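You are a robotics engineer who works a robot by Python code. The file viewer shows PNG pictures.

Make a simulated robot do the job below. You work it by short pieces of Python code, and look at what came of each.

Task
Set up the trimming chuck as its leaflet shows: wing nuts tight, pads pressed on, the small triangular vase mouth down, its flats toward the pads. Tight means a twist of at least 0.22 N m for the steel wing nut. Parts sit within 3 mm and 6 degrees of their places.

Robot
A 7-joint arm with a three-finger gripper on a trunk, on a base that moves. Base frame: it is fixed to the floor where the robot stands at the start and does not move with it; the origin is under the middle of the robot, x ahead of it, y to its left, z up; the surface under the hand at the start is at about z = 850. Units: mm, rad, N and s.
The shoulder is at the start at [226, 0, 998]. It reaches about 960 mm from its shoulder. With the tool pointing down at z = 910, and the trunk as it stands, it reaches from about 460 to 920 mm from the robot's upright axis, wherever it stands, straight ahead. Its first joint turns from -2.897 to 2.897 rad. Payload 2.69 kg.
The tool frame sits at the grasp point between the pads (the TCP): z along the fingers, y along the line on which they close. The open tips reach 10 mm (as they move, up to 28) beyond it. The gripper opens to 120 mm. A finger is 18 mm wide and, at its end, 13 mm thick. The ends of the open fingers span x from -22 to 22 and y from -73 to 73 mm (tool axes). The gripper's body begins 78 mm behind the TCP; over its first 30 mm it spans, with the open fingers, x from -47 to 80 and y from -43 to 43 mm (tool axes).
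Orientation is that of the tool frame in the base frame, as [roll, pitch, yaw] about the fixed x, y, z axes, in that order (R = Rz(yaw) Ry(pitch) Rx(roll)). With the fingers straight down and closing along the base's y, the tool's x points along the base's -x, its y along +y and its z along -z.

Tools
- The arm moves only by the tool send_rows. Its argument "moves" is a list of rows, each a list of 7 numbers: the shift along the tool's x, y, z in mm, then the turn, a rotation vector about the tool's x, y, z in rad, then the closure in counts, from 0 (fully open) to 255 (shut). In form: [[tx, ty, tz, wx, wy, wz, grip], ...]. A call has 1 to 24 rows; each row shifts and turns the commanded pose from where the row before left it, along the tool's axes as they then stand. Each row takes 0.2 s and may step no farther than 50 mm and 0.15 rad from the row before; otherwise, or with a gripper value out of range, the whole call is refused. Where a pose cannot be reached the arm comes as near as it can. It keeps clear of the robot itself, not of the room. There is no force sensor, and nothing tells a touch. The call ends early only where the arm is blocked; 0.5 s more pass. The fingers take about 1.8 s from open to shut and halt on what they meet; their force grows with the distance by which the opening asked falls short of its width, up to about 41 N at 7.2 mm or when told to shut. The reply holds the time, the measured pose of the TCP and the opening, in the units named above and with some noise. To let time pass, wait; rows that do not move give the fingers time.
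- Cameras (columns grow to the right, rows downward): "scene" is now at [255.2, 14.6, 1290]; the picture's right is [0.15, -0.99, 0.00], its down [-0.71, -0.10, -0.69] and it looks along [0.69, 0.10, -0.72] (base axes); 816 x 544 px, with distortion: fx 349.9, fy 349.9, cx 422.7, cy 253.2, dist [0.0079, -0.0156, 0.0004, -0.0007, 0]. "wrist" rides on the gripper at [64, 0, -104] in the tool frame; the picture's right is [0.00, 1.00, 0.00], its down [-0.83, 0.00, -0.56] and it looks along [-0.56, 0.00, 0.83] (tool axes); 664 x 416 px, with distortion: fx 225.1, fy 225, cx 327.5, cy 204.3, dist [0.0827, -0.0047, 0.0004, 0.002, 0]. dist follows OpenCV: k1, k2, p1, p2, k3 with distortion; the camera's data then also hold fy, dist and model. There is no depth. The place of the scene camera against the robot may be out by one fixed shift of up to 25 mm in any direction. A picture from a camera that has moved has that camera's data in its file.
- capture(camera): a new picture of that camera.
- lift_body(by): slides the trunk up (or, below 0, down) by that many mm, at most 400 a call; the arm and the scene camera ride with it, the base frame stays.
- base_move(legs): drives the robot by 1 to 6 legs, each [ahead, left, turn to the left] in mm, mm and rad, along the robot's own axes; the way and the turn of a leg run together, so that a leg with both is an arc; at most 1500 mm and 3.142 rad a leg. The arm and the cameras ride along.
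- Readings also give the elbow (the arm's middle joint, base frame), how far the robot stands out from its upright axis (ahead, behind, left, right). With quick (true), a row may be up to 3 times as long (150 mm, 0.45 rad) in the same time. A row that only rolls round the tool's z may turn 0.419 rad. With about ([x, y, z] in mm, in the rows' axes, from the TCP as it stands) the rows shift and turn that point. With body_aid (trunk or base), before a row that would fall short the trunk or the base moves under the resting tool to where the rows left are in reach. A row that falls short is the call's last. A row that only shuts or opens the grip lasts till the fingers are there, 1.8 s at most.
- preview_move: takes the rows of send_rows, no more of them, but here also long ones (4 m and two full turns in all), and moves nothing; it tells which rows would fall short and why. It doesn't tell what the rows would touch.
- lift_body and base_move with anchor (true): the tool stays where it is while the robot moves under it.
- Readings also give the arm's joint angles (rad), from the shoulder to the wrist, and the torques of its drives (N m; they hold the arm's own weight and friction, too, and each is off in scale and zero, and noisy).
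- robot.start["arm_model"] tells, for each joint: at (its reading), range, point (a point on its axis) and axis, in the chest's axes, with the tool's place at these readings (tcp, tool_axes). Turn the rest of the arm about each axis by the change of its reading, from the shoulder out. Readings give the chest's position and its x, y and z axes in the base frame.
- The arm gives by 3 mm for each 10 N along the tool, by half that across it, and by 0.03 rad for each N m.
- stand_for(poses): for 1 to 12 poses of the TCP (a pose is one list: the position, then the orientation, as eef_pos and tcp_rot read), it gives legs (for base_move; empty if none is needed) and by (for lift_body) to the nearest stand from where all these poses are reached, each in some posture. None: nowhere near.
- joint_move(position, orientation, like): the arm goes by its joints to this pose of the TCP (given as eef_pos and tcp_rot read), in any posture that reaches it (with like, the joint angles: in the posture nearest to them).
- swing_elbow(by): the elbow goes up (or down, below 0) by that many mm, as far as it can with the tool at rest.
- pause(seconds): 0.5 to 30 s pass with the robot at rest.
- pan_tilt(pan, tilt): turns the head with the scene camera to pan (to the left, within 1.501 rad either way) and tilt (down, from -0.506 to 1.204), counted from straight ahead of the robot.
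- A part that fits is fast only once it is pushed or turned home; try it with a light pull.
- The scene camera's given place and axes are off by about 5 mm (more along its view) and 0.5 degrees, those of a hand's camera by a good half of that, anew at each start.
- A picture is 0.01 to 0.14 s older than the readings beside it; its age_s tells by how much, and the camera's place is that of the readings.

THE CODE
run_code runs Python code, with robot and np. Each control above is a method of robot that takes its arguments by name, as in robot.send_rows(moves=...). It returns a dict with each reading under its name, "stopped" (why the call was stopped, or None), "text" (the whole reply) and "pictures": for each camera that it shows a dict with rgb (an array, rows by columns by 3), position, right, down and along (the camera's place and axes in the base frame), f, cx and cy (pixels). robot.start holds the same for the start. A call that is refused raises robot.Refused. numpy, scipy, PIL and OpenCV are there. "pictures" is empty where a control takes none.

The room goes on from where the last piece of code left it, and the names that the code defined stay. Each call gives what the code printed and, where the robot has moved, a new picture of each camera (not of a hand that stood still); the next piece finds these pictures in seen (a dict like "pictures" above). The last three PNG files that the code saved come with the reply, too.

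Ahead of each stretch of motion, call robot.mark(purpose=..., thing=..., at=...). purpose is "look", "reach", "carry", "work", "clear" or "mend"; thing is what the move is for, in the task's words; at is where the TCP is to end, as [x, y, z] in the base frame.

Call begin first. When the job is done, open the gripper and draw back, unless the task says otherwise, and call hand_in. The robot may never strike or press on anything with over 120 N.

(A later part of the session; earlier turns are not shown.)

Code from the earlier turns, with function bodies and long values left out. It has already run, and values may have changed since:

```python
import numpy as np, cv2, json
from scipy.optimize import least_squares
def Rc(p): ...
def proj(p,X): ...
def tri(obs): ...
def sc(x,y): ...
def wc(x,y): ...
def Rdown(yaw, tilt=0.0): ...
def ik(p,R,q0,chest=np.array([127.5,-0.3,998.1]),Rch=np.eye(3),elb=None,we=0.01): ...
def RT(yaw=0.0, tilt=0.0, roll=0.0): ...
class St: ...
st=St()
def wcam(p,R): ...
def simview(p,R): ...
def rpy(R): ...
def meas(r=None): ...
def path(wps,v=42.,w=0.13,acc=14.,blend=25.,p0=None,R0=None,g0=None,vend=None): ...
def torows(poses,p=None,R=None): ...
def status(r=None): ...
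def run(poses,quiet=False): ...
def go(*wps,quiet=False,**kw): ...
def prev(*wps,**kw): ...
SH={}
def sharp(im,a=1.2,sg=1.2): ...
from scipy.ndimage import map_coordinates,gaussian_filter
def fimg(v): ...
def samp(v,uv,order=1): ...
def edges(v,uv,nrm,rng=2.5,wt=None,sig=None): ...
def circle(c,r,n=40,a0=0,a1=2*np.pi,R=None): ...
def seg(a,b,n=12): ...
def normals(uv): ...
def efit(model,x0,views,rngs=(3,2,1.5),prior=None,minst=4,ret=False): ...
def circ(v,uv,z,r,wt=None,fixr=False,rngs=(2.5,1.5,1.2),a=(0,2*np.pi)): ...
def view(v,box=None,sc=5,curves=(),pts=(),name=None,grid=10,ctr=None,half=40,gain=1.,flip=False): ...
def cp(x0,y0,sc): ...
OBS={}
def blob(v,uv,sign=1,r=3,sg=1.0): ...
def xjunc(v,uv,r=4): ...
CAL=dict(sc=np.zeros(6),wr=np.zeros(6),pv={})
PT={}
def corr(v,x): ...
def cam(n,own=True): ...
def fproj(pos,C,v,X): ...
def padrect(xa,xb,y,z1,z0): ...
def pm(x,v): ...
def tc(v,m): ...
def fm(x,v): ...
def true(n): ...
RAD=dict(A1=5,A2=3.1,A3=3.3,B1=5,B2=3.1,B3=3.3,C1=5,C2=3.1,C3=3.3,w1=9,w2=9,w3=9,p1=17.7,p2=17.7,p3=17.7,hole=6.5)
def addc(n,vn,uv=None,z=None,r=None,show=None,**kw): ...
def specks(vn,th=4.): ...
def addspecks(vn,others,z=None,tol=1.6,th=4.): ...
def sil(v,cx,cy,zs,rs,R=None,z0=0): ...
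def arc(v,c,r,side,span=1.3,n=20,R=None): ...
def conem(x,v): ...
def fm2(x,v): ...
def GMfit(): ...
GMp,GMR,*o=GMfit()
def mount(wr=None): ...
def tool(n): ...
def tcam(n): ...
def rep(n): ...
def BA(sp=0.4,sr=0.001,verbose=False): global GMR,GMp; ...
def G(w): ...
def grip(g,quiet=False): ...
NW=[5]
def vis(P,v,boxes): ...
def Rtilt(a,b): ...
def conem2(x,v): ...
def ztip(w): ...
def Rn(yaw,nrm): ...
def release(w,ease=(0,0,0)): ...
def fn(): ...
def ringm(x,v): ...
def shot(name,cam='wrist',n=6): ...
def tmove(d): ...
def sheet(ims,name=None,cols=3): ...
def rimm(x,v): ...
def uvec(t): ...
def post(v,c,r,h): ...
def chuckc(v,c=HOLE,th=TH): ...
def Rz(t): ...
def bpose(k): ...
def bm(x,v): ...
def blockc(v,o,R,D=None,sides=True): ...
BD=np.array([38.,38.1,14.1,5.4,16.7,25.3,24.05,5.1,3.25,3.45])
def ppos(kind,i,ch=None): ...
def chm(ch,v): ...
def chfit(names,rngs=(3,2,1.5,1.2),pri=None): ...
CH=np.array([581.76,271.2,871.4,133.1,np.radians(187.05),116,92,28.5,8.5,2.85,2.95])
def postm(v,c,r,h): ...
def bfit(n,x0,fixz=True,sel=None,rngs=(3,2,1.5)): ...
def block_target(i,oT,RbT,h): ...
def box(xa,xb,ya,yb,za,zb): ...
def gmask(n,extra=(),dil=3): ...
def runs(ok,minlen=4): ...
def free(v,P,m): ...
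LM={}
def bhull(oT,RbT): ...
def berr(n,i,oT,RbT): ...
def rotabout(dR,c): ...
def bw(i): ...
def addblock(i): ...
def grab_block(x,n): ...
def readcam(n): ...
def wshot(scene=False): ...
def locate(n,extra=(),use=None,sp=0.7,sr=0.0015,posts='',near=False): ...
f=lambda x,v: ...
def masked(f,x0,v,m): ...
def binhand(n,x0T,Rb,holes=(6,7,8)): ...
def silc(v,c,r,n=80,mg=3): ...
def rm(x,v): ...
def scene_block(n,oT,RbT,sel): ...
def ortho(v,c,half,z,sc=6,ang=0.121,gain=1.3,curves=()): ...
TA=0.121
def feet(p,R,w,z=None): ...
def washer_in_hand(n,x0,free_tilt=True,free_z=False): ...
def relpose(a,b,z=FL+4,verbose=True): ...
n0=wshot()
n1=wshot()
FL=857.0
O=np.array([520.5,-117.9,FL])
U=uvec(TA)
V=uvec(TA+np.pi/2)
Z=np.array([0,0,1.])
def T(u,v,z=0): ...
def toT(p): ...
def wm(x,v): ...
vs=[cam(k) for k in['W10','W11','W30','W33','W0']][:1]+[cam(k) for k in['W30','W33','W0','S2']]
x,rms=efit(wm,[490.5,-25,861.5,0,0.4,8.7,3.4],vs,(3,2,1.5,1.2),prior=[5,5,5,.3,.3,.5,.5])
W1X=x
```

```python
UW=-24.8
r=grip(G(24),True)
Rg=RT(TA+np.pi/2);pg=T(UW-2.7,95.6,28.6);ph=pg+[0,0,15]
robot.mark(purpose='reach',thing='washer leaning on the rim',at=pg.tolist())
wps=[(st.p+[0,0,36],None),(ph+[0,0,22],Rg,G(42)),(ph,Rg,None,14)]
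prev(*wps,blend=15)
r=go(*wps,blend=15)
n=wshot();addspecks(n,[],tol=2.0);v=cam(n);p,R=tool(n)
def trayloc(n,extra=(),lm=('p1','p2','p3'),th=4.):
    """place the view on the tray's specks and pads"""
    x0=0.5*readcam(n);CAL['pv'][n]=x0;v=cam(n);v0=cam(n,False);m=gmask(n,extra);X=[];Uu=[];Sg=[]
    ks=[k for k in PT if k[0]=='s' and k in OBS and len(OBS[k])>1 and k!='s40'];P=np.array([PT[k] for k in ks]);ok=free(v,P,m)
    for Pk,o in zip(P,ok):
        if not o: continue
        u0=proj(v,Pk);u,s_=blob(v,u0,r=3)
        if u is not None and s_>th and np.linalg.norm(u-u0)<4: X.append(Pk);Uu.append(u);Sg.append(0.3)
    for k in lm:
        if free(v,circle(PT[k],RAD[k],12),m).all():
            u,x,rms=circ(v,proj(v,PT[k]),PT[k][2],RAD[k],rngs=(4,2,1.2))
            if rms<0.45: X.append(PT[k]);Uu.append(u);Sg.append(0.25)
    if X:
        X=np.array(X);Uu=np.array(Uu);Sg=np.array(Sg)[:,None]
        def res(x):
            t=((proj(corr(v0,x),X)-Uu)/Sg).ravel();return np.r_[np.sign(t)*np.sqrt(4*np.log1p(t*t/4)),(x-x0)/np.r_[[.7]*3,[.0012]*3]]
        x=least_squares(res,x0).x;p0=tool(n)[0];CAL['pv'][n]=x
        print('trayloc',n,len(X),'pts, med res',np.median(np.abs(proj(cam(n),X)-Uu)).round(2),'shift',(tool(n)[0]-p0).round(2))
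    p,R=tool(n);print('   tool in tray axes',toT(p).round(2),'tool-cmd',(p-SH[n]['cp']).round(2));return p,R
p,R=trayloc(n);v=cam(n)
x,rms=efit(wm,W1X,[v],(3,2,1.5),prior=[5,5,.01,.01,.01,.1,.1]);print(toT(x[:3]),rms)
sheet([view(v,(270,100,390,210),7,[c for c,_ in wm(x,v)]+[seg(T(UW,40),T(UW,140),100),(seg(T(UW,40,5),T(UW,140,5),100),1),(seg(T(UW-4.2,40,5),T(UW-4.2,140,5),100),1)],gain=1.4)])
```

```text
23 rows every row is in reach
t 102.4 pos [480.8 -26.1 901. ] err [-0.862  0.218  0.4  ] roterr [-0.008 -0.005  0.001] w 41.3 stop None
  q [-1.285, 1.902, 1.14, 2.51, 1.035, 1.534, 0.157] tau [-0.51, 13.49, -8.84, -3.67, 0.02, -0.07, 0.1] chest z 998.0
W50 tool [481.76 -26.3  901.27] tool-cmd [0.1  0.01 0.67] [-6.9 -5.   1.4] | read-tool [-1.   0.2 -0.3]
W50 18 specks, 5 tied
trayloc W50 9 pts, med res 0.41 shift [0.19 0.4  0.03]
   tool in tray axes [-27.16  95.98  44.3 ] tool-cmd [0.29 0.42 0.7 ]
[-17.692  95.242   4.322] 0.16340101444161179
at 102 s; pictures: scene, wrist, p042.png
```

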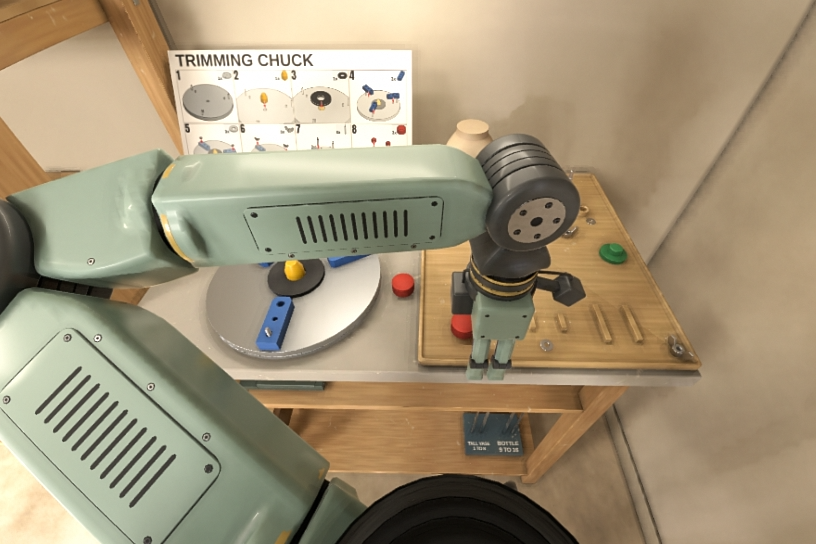

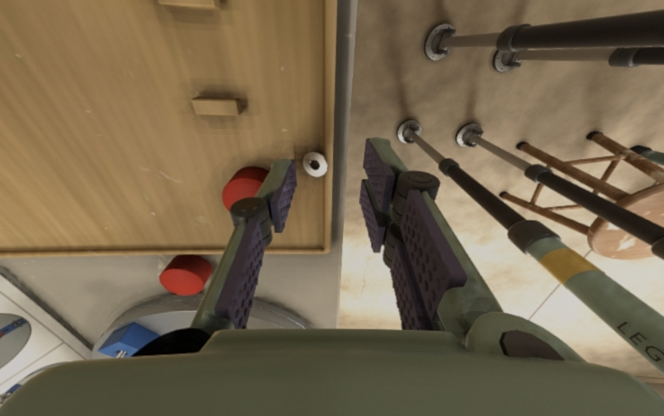

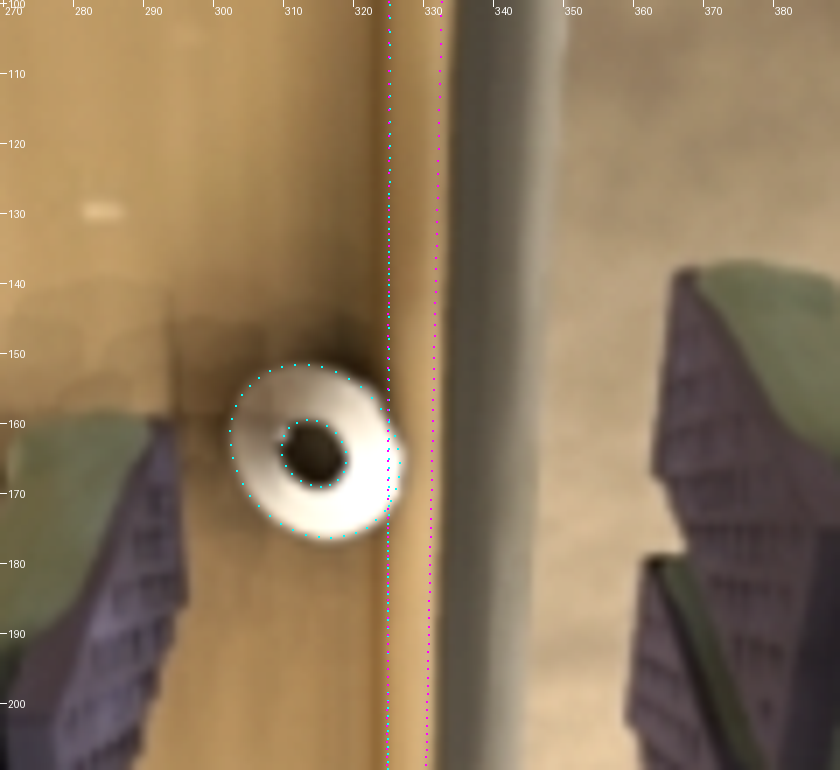

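```python
UW=-23.6
def tgo(du=0,dv=0,dz=0): return st.p+U*du+V*dv+Z*dz
r=go((tgo(0.3,-0.5,-16.6),None,None,6),acc=4,quiet=True)
n0=wshot();trayloc(n0)
robot.mark(purpose='work',thing='washer leaning on the rim',at=st.p.tolist())
r=run([(st.p.copy(),st.R.copy(),G(w)) for w in (36.5,32,27)])
n=wshot();trayloc(n);v=cam(n)
def wfit(n,c,th,show=True):
    """washer leaning about the rim's direction; c: top face centre in tray axes, th: lean"""
    v=cam(n)
    def f(x,v):
        R=Rz(TA)@Rtilt(x[4],x[3]);o=T(*x[:3]);return [(circle(o,8.7,40,R=R),None),(circle(o,3.3,20,R=R),None)]
    x,rms=efit(f,[*c,th,0],[v],(4,2.5,1.5),prior=[5,5,1,.3,.05]);print('washer',x,round(rms,2));return x,[c for c,_ in f(x,v)]
x,cv=wfit(n,[-21,95.2,5.3],0.45)
sheet([view(cam(n0),(280,130,380,210),7,gain=1.4),view(v,(280,130,380,210),7,cv,gain=1.4)])
```

```text
W51 tool [481.5  -27.93 885.78] tool-cmd [-0.52 -1.15  1.78] [-4.7 -5.5  0.4] | read-tool [-1.3 -0.7 -0.7]
trayloc W51 6 pts, med res 0.15 shift [0.5  0.99 0.68]
   tool in tray axes [-27.24  94.94  29.46] tool-cmd [-0.02 -0.16  2.46]
t 104.9 pos [481.9 -27.6 885. ] err [-0.12  -0.821  1.   ] roterr [-0.006 -0.003  0.003] w 26.7 stop None
  q [-1.276, 1.894, 1.19, 2.527, 1.08, 1.508, 0.147] tau [0.25, 14.13, -7.85, -2.92, -0.71, -0.07, 0.06] chest z 998.0
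W52 tool [482.69 -27.63 885.8 ] tool-cmd [ 0.67 -0.85  1.8 ] [-5.3 -2.9  2. ] | read-tool [-0.8  0.  -0.8]
trayloc W52 6 pts, med res 0.16 shift [-0.07  1.07  0.77]
   tool in tray axes [-26.58  95.25  29.57] tool-cmd [0.59 0.23 2.57]
washer [-21.231  94.772   7.126   0.437   0.002] 0.21
at 105 s; pictures: scene, wrist, p043.png
```

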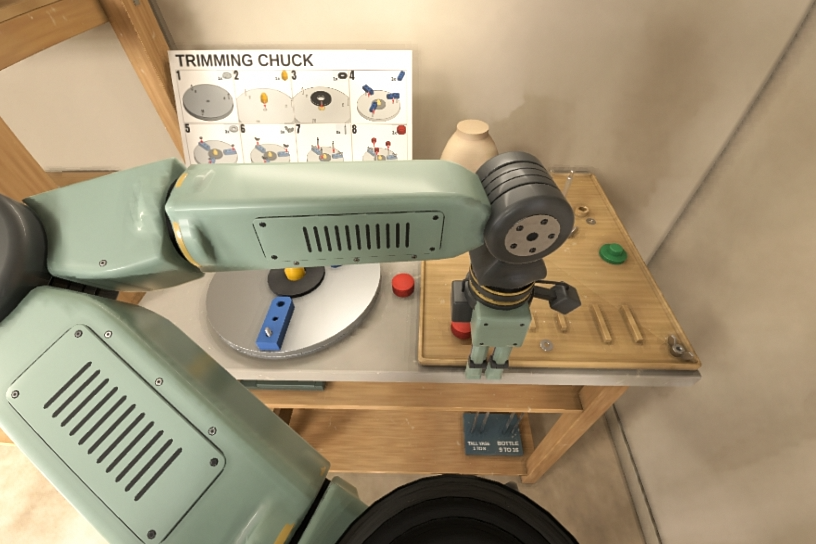

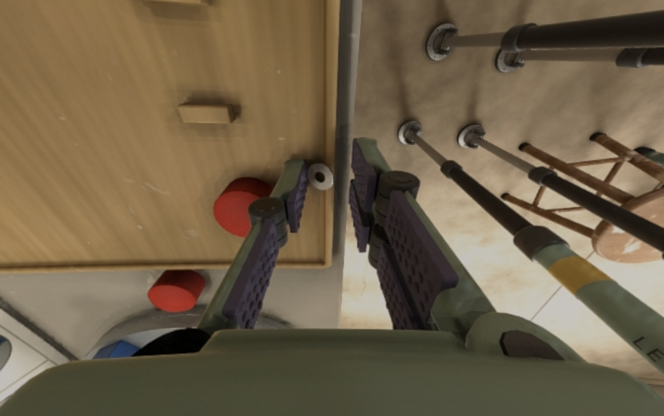

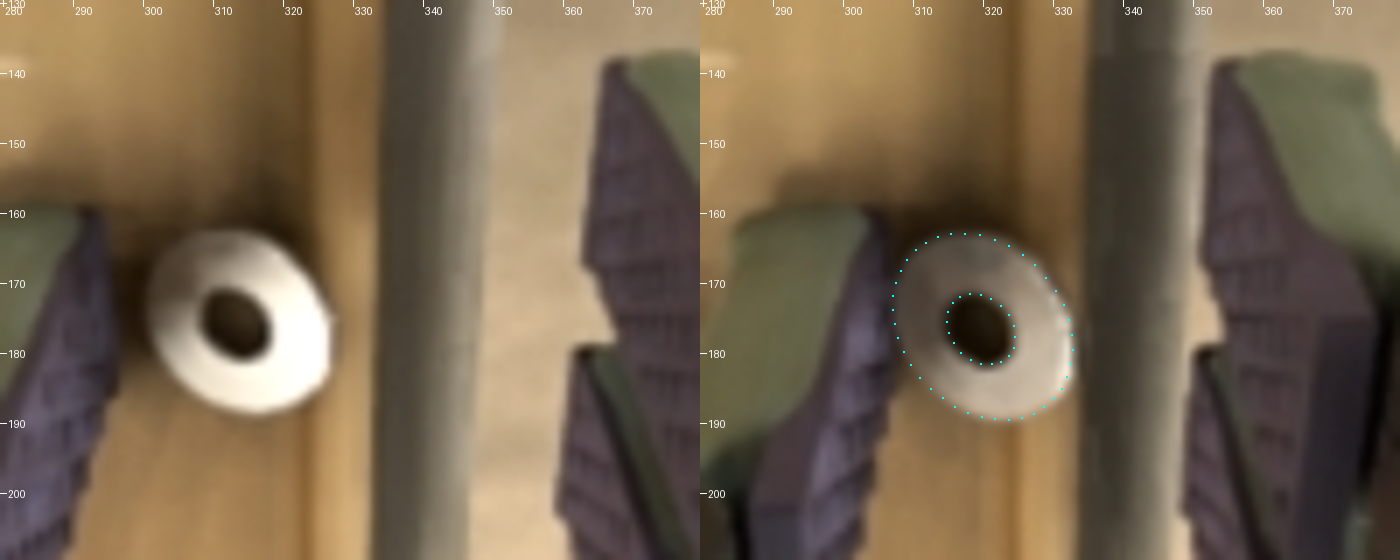

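```python
r=run([(st.p.copy(),st.R.copy(),G(w)) for w in (23.3,19.8,19.8)])
n=wshot();trayloc(n);v=cam(n)
x,cv=wfit(n,[-24.5,94.8,7.2],0.4)
sheet([view(v,(290,135,370,210),9,cv,gain=1.4)])
```

```text
t 105.7 pos [481.5 -27.8 884.6] err [-0.52  -1.021  0.6  ] roterr [-0.003 -0.007  0.003] w 20.2 stop None
  q [-1.278, 1.895, 1.189, 2.532, 1.084, 1.506, 0.143] tau [-0.07, 13.95, -7.96, -3.01, -0.75, 0.13, 0.05] chest z 998.0
W53 tool [482.02 -27.31 884.92] tool-cmd [ 0.   -0.54  0.92] [-3.3 -7.7  3.1] | read-tool [-0.5 -0.5 -0.3]
trayloc W53 6 pts, med res 0.2 shift [0.21 0.54 1.13]
   tool in tray axes [-26.99  95.08  29.05] tool-cmd [0.21 0.01 2.05]
washer [-24.089  94.006  10.378   0.652   0.011] 0.37
at 106 s; pictures: scene, wrist, p044.png
```

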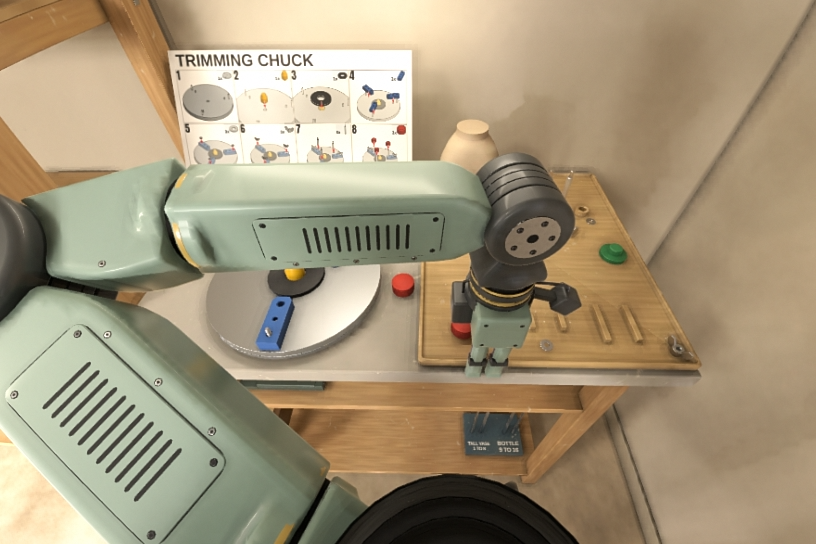

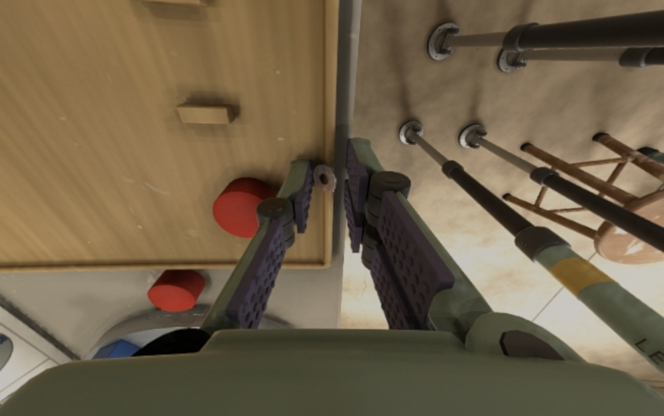

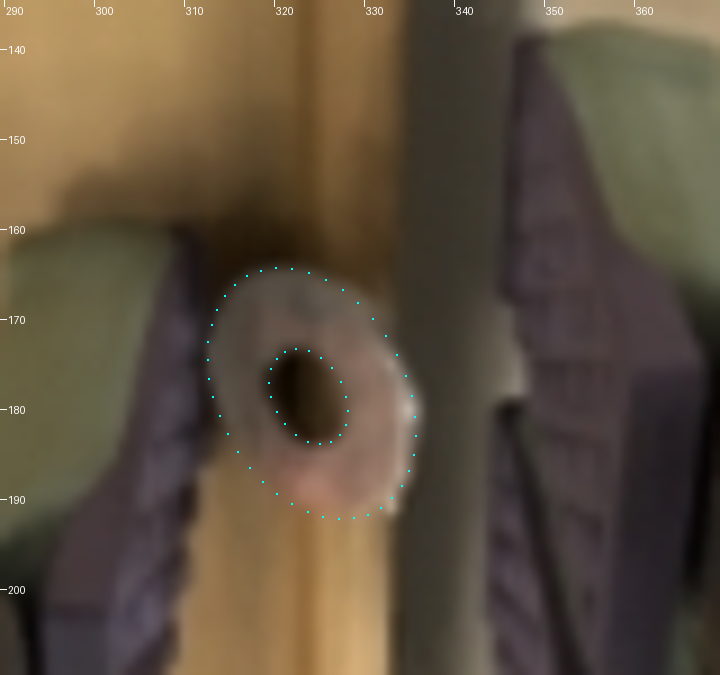

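```python
r=go((tgo(-1.2,0,0.8),None,None,2),(tgo(-1.6,0,5.5),None,None,2),acc=3,blend=0.5)
n=wshot();trayloc(n);v=cam(n)
sheet([view(v,(290,135,370,210),9,gain=1.4)])
```

```text
t 106.8 pos [481.  -27.2 891.1] err [ 0.568 -0.228  1.6  ] roterr [-0.005 -0.004  0.002] w 19.4 stop None
  q [-1.278, 1.897, 1.175, 2.527, 1.068, 1.515, 0.145] tau [-0.09, 14.46, -9.13, -3.87, -0.13, 0.09, 0.08] chest z 997.9
W54 tool [481.44 -27.12 890.63] tool-cmd [ 1.01 -0.15  1.13] [-4.1 -4.4  2.3] | read-tool [-0.4 -0.1  0.5]
trayloc W54 6 pts, med res 0.11 shift [ 0.04  0.32 -0.1 ]
   tool in tray axes [-27.74  95.15  33.53] tool-cmd [1.05 0.17 1.03]
at 107 s; pictures: scene, wrist, p045.png
```

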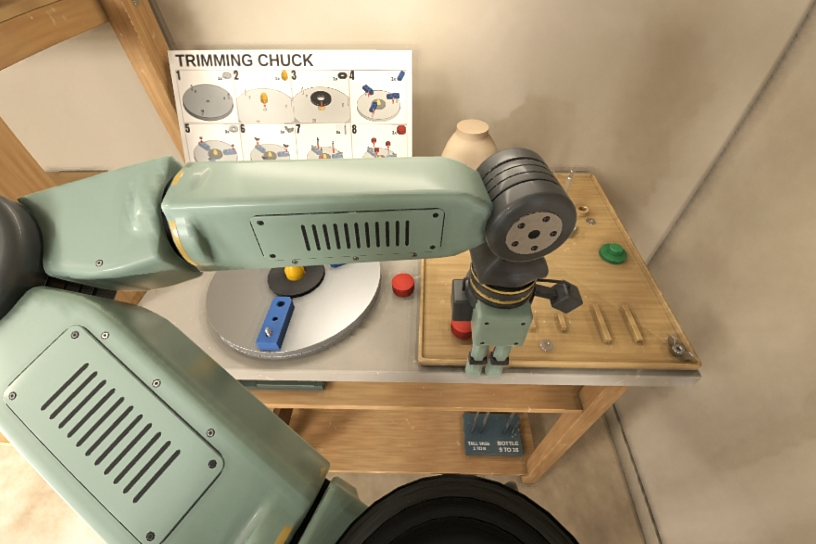

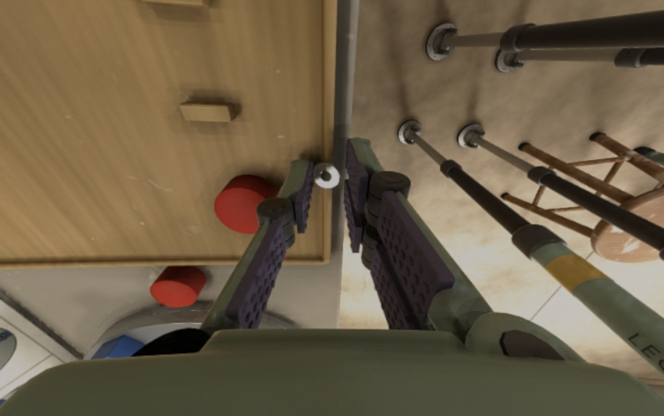

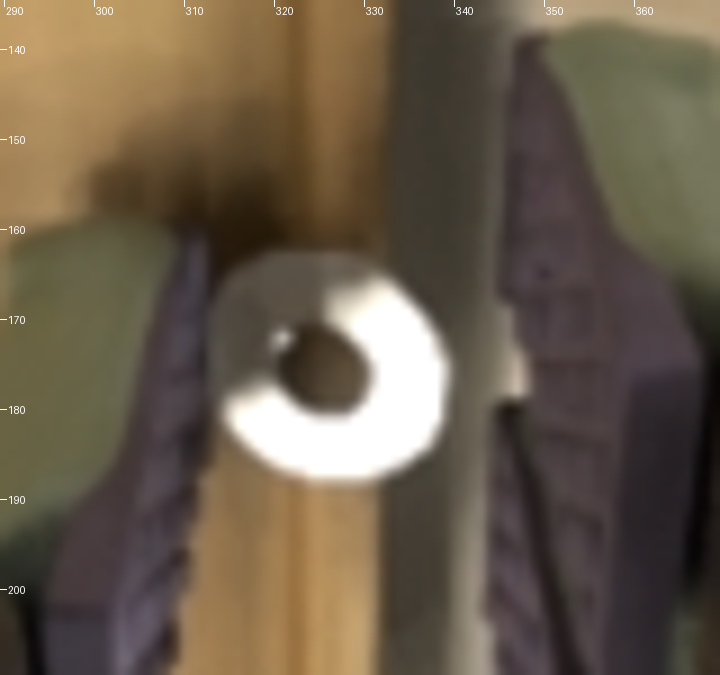

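```python
r=run([(st.p.copy(),st.R.copy(),G(24))]*2)
n=wshot();trayloc(n);v=cam(n)
def wfit(n,c,th,sz=.01):
    v=cam(n)
    def f(x,v):
        R=Rz(TA)@Rtilt(x[4],x[3]);o=T(*x[:3]);return [(circle(o,x[5],40,R=R),None),(circle(o,3.3,20,R=R),None)]
    x,rms=efit(f,[*c,th,0,8.7],[v],(4,2.5,1.5),prior=[5,5,sz,.3,.05,.3]);p,R=tool(n);print('washer',x,round(rms,2),'in tool',(T(*x[:3])-p)@R);return x,[c for c,_ in f(x,v)]
x,cv=wfit(n,[-26,95,6.5],0.0)
sheet([view(v,(290,135,370,210),9,cv,gain=1.2)])
```

```text
t 107.6 pos [481.  -27.2 891.2] err [ 0.568 -0.228  1.7  ] roterr [-0.005 -0.004  0.002] w 23.6 stop None
  q [-1.279, 1.897, 1.175, 2.527, 1.068, 1.515, 0.145] tau [-0.09, 14.06, -9.39, -3.82, -0.02, 0.03, 0.1] chest z 997.9
W55 tool [481.49 -27.12 890.68] tool-cmd [ 1.06 -0.15  1.18] [-4.1 -4.4  2.4] | read-tool [-0.5 -0.1  0.5]
trayloc W55 6 pts, med res 0.24 shift [ 0.07  0.33 -0.07]
   tool in tray axes [-27.65  95.15  33.61] tool-cmd [1.13 0.19 1.11]
washer [-26.107  95.945   6.5     0.037   0.005   9.051] 0.3 in tool [-0.915 -1.449 27.113]
at 108 s; pictures: scene, wrist, p046.png
```

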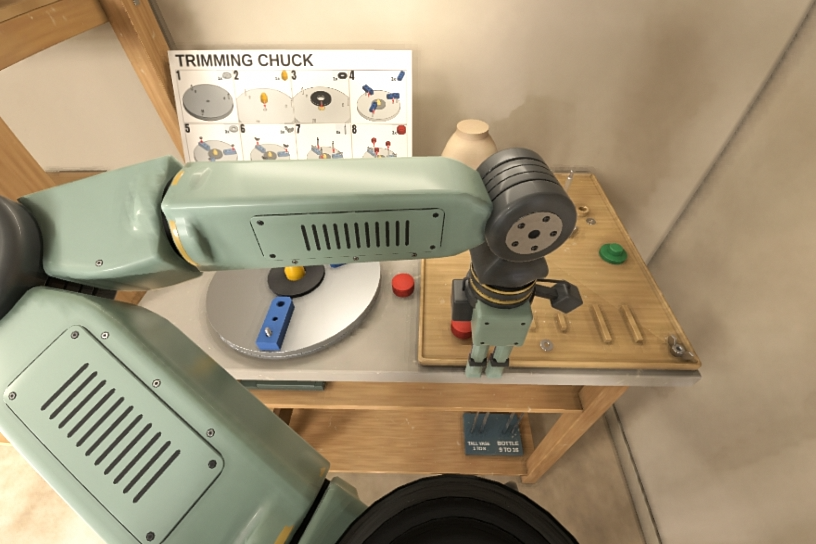

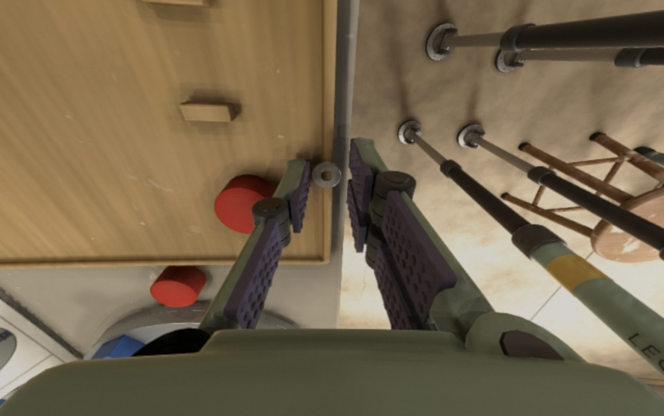

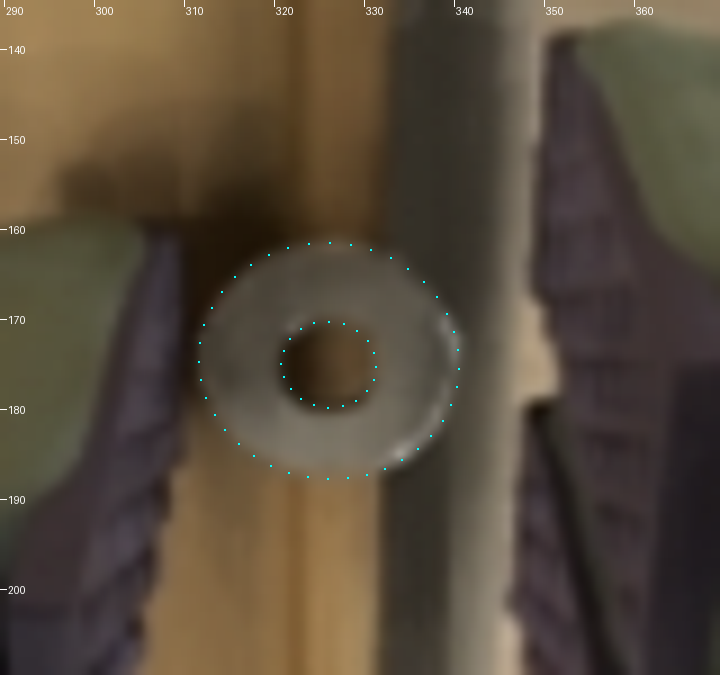

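```python
robot.mark(purpose='reach',thing='washer',at=tgo(1,0.8,-5).tolist())
r=go((tgo(1.0,0.6,-1),None,None,3),(tgo(1.0,0.8,-5.3),None,None,3),acc=3,blend=0.5,quiet=True)
r=run([(st.p.copy(),st.R.copy(),223)]*2)
n0=wshot();trayloc(n0)
robot.mark(purpose='carry',thing='washer',at=(ppos('s',0)+[0,0,45]).tolist())
r=go((tgo(0,0,14),None,None,6),acc=4)
n=wshot()
sheet([view(tcam(k),(290,140,370,215),8,gain=1.3) for k in(n0,n)])
```

```text
t 109.2 pos [482.4 -26.7 886.1] err [ 1.072 -0.643  1.9  ] roterr [-0.003 -0.001  0.002] w 17.2 stop None
  q [-1.274, 1.894, 1.192, 2.527, 1.08, 1.51, 0.147] tau [-0.02, 13.59, -8.12, -2.62, -0.92, 0.04, 0.1] chest z 998.0
W56 tool [482.95 -26.77 885.84] tool-cmd [ 1.63 -0.71  1.64] [-3.3 -0.6  1.8] | read-tool [-0.6  0.1  0.3]
trayloc W56 6 pts, med res 0.11 shift [-0.11  0.3   0.27]
   tool in tray axes [-26.34  95.31  29.11] tool-cmd [ 1.52 -0.41  1.91]
t 110.4 pos [481.5 -25.7 898.9] err [0.172 0.357 0.7  ] roterr [-0.005  0.003  0.002] w 17.2 stop None
  q [-1.283, 1.901, 1.15, 2.508, 1.038, 1.534, 0.159] tau [-0.17, 14.18, -9.18, -4.03, -0.1, 0.09, 0.06] chest z 998.0
W57 tool [481.66 -25.25 899.25] tool-cmd [0.33 0.8  1.05] [-5.4  2.8  1. ] | read-tool [-0.2 -0.4 -0.3]
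at 110 s; pictures: scene, wrist, p047.png
```

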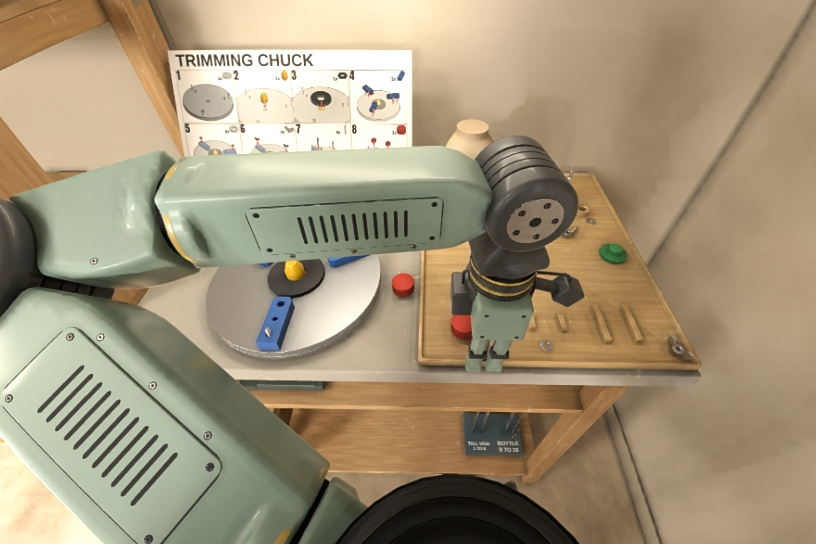

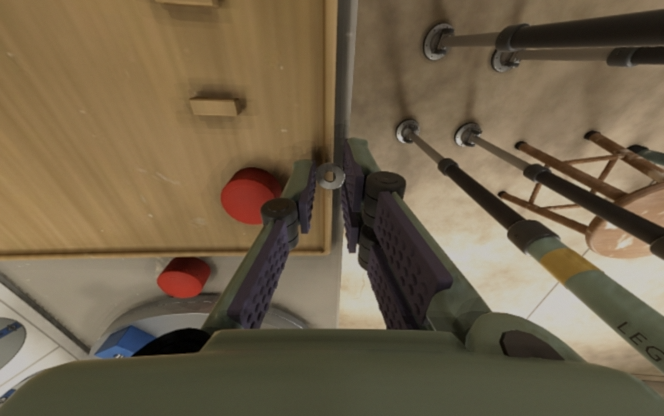

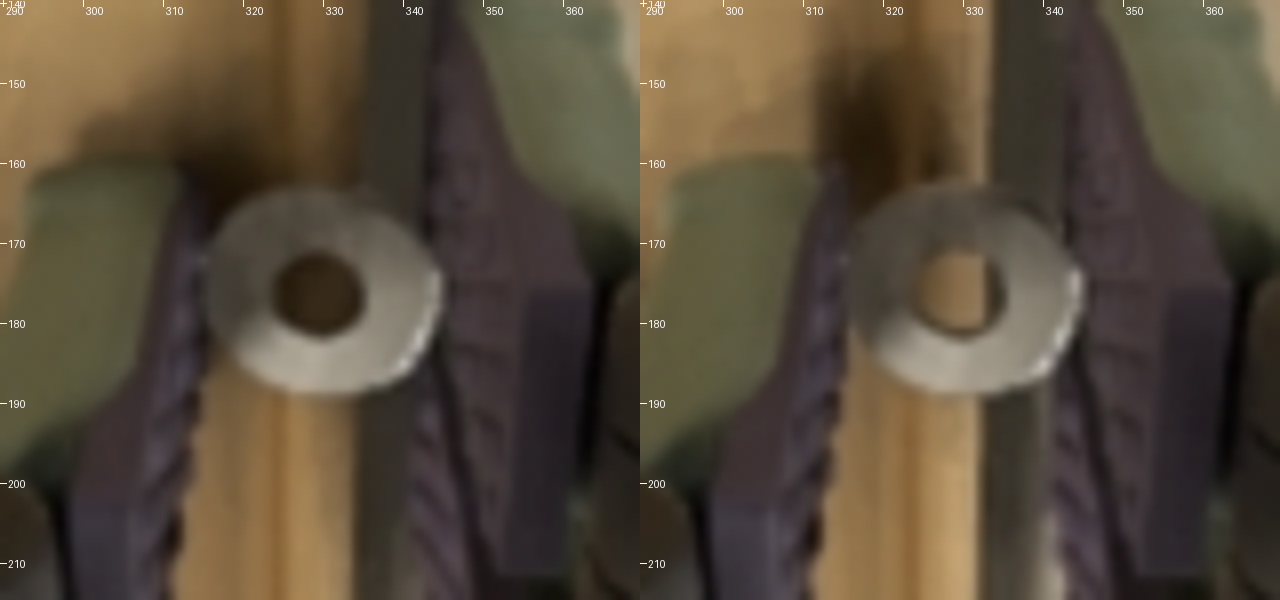

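```python
def washer_in_hand(n,x0=(0.2,0.6,23.7)):
    t=tcam(n)
    def f(x,v):
        R=Rtilt(x[3],x[4]);return [(circle(x[:3],x[5],16,-0.9,0.9,R=R),None),(circle(x[:3],x[5],16,np.pi-0.9,np.pi+0.9,R=R),None),(circle(x[:3],x[5],10,-2.2,-0.94,R=R),None),(circle(x[:3],x[5],10,0.94,2.2,R=R),None),(circle(x[:3],x[6],24,R=R),None)]
    x,rms=efit(f,[*x0,0,0,8.9,3.35],[t],(2,1.5,1.2),prior=[3,3,.02,.1,.1,.3,.3]);print('washer in hand',x,round(rms,2))
    return x,view(t,(305,150,355,200),8,[c for c,_ in f(x,t)],gain=1.3)
wT,im0=washer_in_hand(n)
ST=29.0
Rh=RT(TA+np.pi/2);ph=ppos('s',0)+[0,0,ST+1.6+30]-Rh@wT[:3]
r=go((st.p+[0,10,75],None),(ph+[0,0,28],Rh),(ph,Rh,None,12),blend=25)
n=wshot(True);wT,im=washer_in_hand(n,wT[:3])
def blk_lm(i):
    def f(v):
        o,R=bw(i);c=blockc(v,o,R,sides=False);C=R.T@(v['position']-o);keep=[]
        li,lo,hw,ch=BD[:4];poly=np.array([[lo,-hw,0],[lo,hw,0],[-li+ch,hw,0],[-li,hw-ch,0],[-li,-hw+ch,0],[-li+ch,-hw,0]])
        return [c[k][0] for k in range(6)]
    return f
for i in range(3): LM['b%d'%i]=blk_lm(i)
WH=[box(-10,10,-9,10,22,26)]
cs=locate(n,WH,use=['b0','cone','ring'])
def studm(x,v,i):
    zb=CH[2]+BD[4];c=np.array([x[0],x[1],zb]);(A,B),_=sil(v,x[0],x[1],zb+np.linspace(1,10.5,8),np.full(8,x[2]))
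    return [(A,None),(B,None),(arc(v,c+[0,0,ST-BD[4]-0.3],x[2]-0.1,'far',1.3,10),None),(arc(v,c,4.3,'near',1.9,16),None)]
v=cam(n);s0=np.r_[ppos('s',0)[:2],2.9]
xs,rms=efit(lambda x,v:studm(x,v,0),s0,[v],(2,1.5,1.2),prior=[3,3,.1]);print('stud',xs-s0,rms)
p,R=tool(n);print('washer to stud',np.r_[xs[:2],CH[2]+ST]-(p+R@(wT[:3]+[0,0,1.6])))
sheet([view(v,(230,90,430,230),3.5,cs,grid=0),view(v,(305,130,355,200),8,[c for c,_ in studm(xs,v,0)],gain=1.2),im])
```

```text
washer in hand [-0.095  0.407 23.7   -0.195  0.106  9.368  3.939] 0.37
t 113.5 pos [467.8 256.  955.5] err [ 0.748 -0.917 -0.2  ] roterr [-0.     0.002  0.002] w 17.2 stop None
  q [-1.962, 1.826, 1.134, 2.159, 1.108, 1.773, 1.145] tau [-0.04, 17.35, -11.72, -3.63, -0.1, 0.07, 0.04] chest z 998.7
W58 tool [467.62 256.48 954.96] tool-cmd [ 0.56 -0.44 -0.74] [-1.   1.5  1.9] | read-tool [ 0.2 -0.5  0.5]
washer in hand [ 0.143  0.54  23.7   -0.074 -0.013  8.772  3.459] 0.44
locate W58 [-0.32 -0.23  0.81] [-1.1  0.2 -4.5] rms 0.36 tool shift [ 0.25  0.41 -0.73]
W58 tool [467.87 256.89 954.23] tool-cmd [ 0.82 -0.03 -1.47] [ 0.4 -0.7  5.8] | read-tool [-0.1 -0.9  1.3]
stud [ 0.218 -0.765  0.216] 0.4186182202796496
washer to stud [ -0.515  -0.489 -28.531]
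at 113 s; pictures: scene, wrist, p048.png
```

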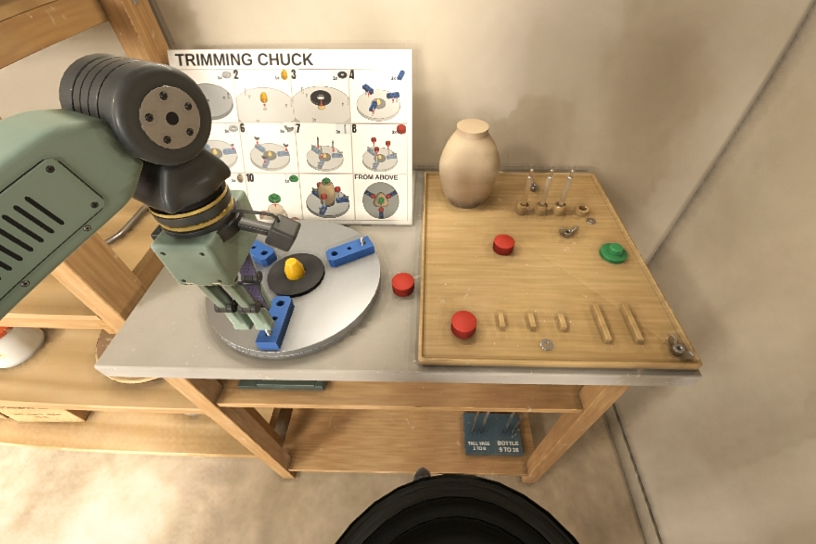

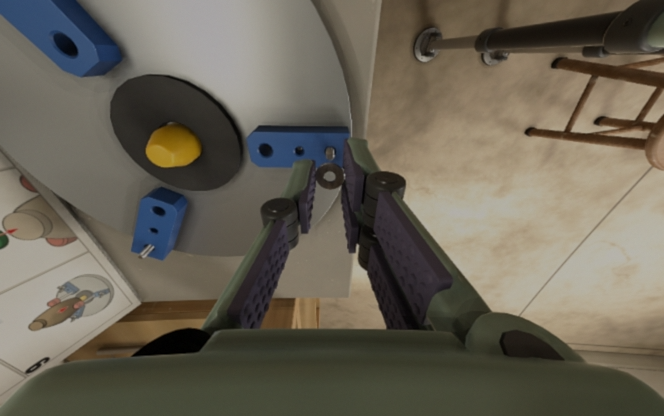

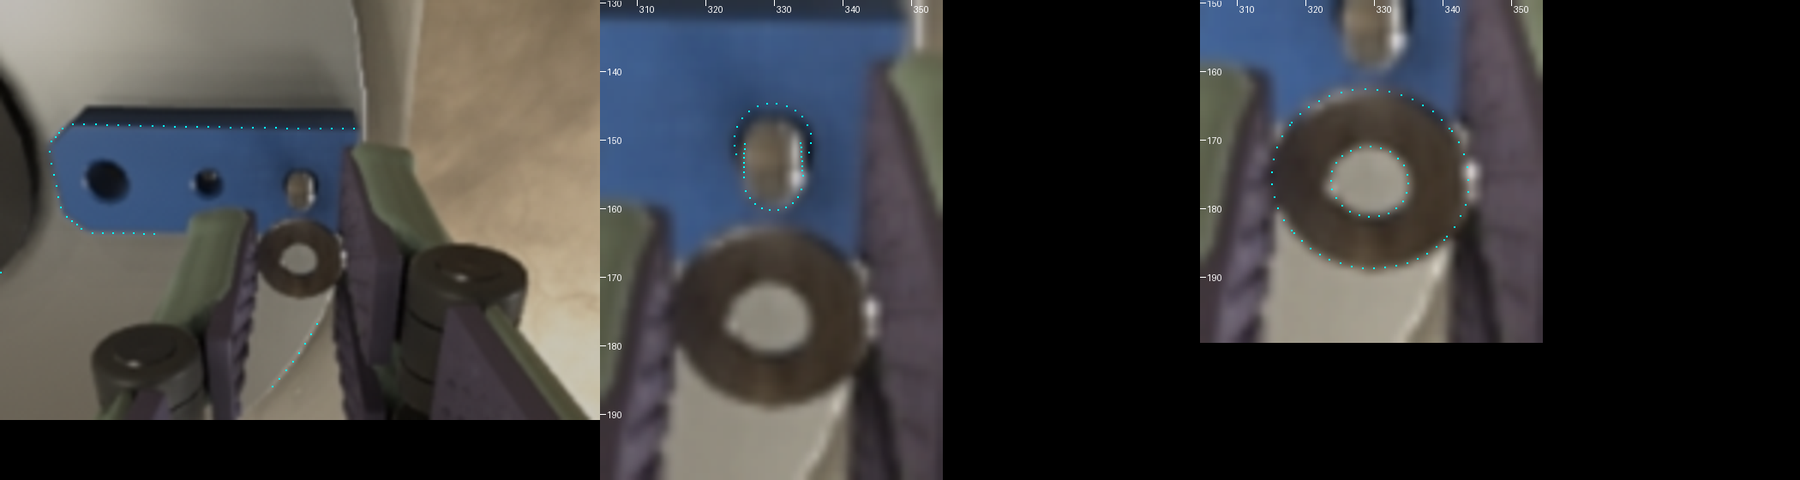

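```python
r=go((st.p+[-0.5,-0.5,-27.3],None,None,12),acc=6)
n=wshot();wT,im=washer_in_hand(n,wT[:3]);cs=locate(n,WH,use=['b0','cone','ring'])
p,R=tool(n);v=cam(n);tipw=np.r_[xs[:2],CH[2]+ST];print('washer to stud',tipw-(p+R@(wT[:3]+[0,0,1.6])),'model',ppos('s',0)+[0,0,ST]-(p+R@(wT[:3]+[0,0,1.6])))
sheet([view(v,(310,155,350,195),14,gain=1.3),view(v,(310,155,350,195),14,[circle(tipw,2.4),(circle(p+R@(wT[:3]+[0,0,1.6]),3.3),1)],gain=1.3)])
```

```text
t 114.6 pos [465.7 254.6 929.3] err [-0.852 -1.817  0.9  ] roterr [-0.     0.002  0.002] w 17.2 stop None
  q [-1.967, 1.792, 1.182, 2.203, 1.157, 1.742, 1.133] tau [0.13, 17.82, -11.75, -2.68, -0.13, -0.03, 0.03] chest z 998.7
W59 tool [466.52 255.67 929.18] tool-cmd [-0.03 -0.75  0.78] [-0.1  2.2  2.2] | read-tool [-0.8 -1.1  0.1]
washer in hand [ 0.158  0.644 23.7   -0.07   0.058  9.292  3.018] 0.41
locate W59 [-0.81 -1.08  0.63] [-1.7  0.3 -2.7] rms 0.37 tool shift [ 0.82 -0.27 -1.02]
W59 tool [467.34 255.4  928.15] tool-cmd [ 0.79 -1.02 -0.25] [1.8 1.2 4.7] | read-tool [-1.6 -0.8  1.1]
washer to stud [ 0.161  0.989 -2.451] model [-0.057  1.754 -2.451]
at 115 s; pictures: scene, wrist, p049.png
```

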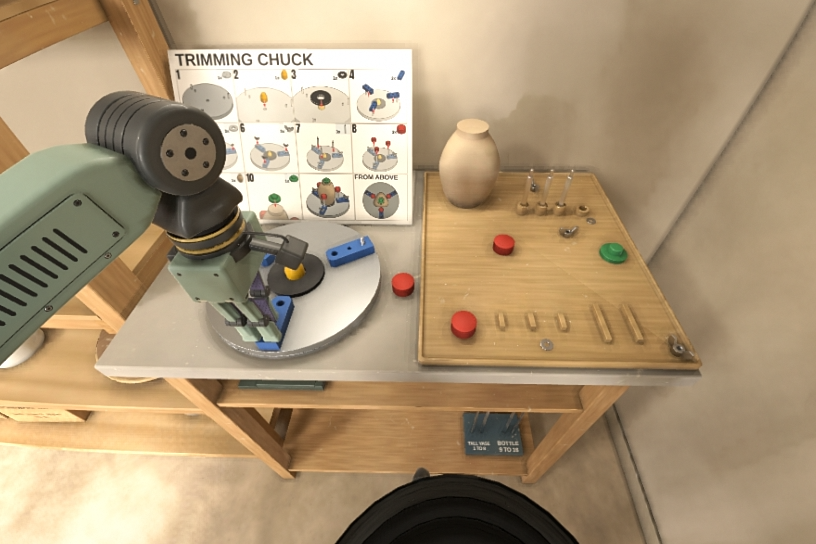

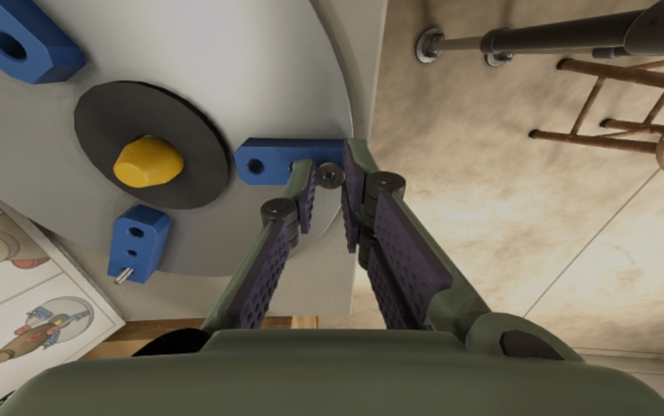

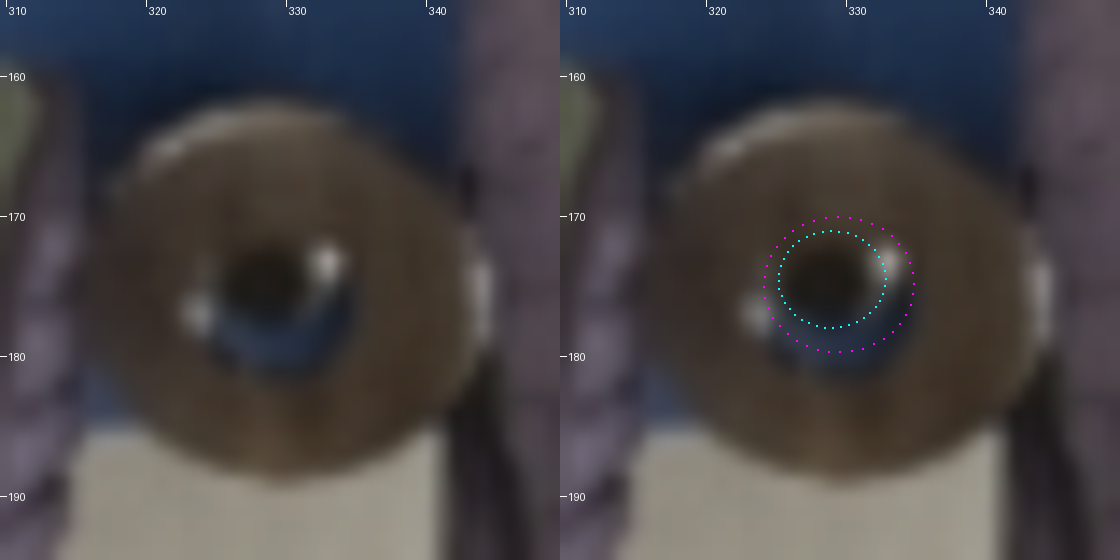

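```python
p1=tgo(0.3,1.1,0)
r=go((p1+[0,0,-0.7],None,None,2),(p1+[0,0,-6],None,None,2.5),acc=3,blend=0.3)
n=wshot();v=cam(n);p,R=tool(n)
sheet([view(v,(310,155,350,195),14,gain=1.3)])
```

```text
t 115.7 pos [465.6 256.9 922.6] err [-1.117 -0.645  0.2  ] roterr [-0.     0.002  0.001] w 17.2 stop None
  q [-1.97, 1.782, 1.196, 2.208, 1.173, 1.735, 1.136] tau [-0.33, 17.41, -11.55, -2.89, -0.01, -0.01, 0.05] chest z 998.7
W60 tool [465.96 257.56 922.68] tool-cmd [-0.76  0.01  0.28] [-0.7  1.7  1.2] | read-tool [-0.4 -0.7 -0.1]
at 116 s; pictures: scene, wrist, p050.png
```

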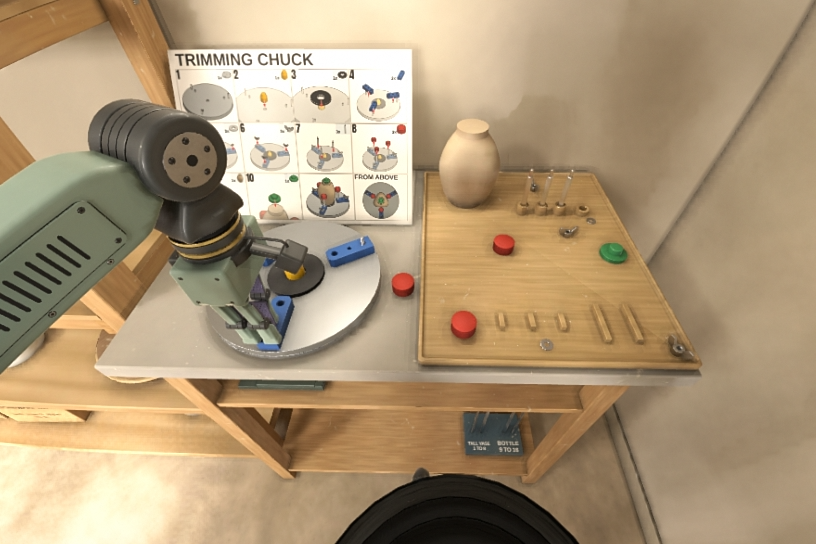

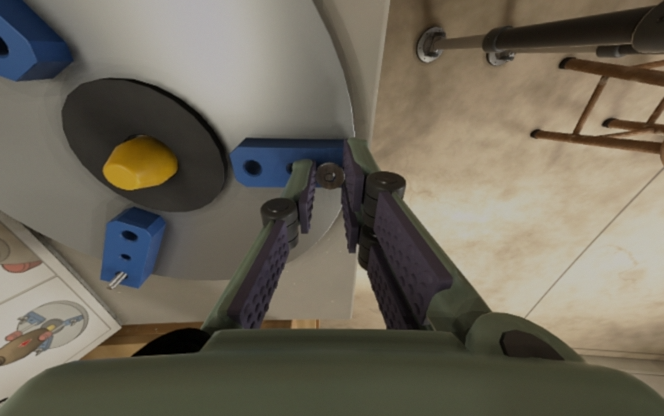

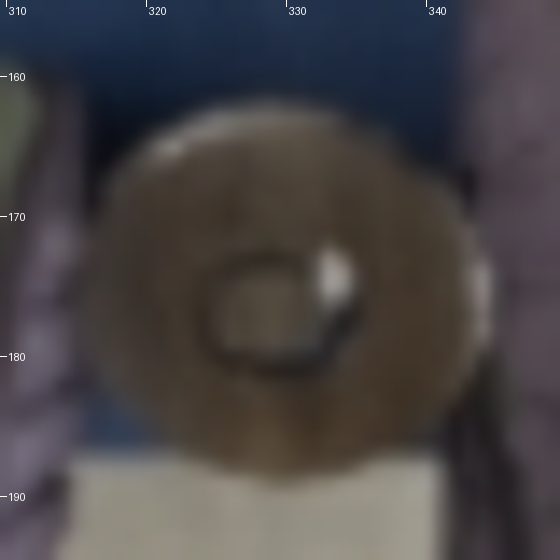

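```python
import inspect
print(st.p, st.g, NW)
view(SH['W60'],box=(230,120,430,300),sc=6,name='a.png')
```

```text
[466.717 257.545 922.4  ] 223 [61]
at 116 s; pictures: a.png
```

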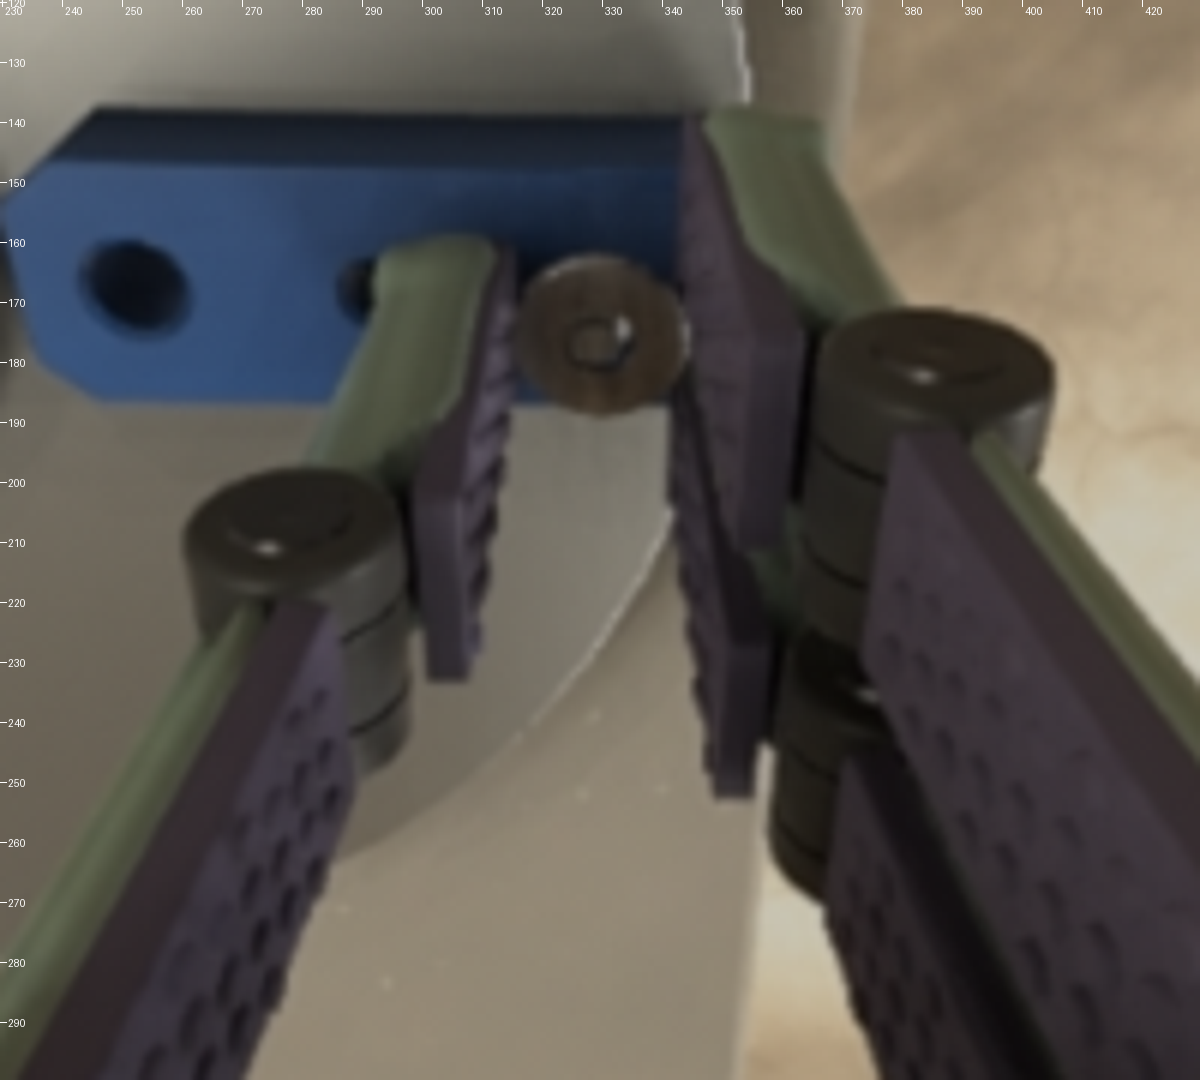

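```python
p=st.p+[0,0,-4.6]
robot.mark(purpose='carry',thing='washer',at=list(p))
go((p,st.R,st.g),v=3,acc=2)
robot.mark(purpose='clear',thing='washer',at=list(p+[0,0,45]))
ps,p2=release(27)
run(ps+path([(p+[0,0,45],st.R,G(27))],v=15,acc=6))
n=wshot(True)
a=view(SH[n],box=(230,80,430,260),sc=5);b=view(cam('S'+n[1:]),ctr=ppos('s',0)+[0,0,17],half=45,sc=10)
sheet([a,b],'a.png',2)
```

```text
t 116.6 pos [467.7 256.3 918.6] err [ 0.983 -1.245  0.8  ] roterr [ 0.002 -0.     0.002] w 17.2 stop None
  q [-1.969, 1.778, 1.204, 2.217, 1.182, 1.728, 1.129] tau [0.53, 17.15, -11.13, -2.01, -0.93, -0.16, 0.05] chest z 998.8
t 118.9 pos [468.1 256.6 963.5] err [ 1.383 -0.945  0.7  ] roterr [ 0.002 -0.     0.002] w 27.0 stop None
  q [-1.957, 1.831, 1.114, 2.149, 1.096, 1.789, 1.141] tau [-0.58, 17.77, -11.32, -3.2, -0.16, 0.2, 0.11] chest z 998.7
W61 tool [467.95 256.24 963.62] tool-cmd [ 1.23 -1.31  0.82] [ 1.3 -0.7  2.5] | read-tool [ 0.2  0.4 -0.1]
at 119 s; pictures: scene, wrist, a.png
```

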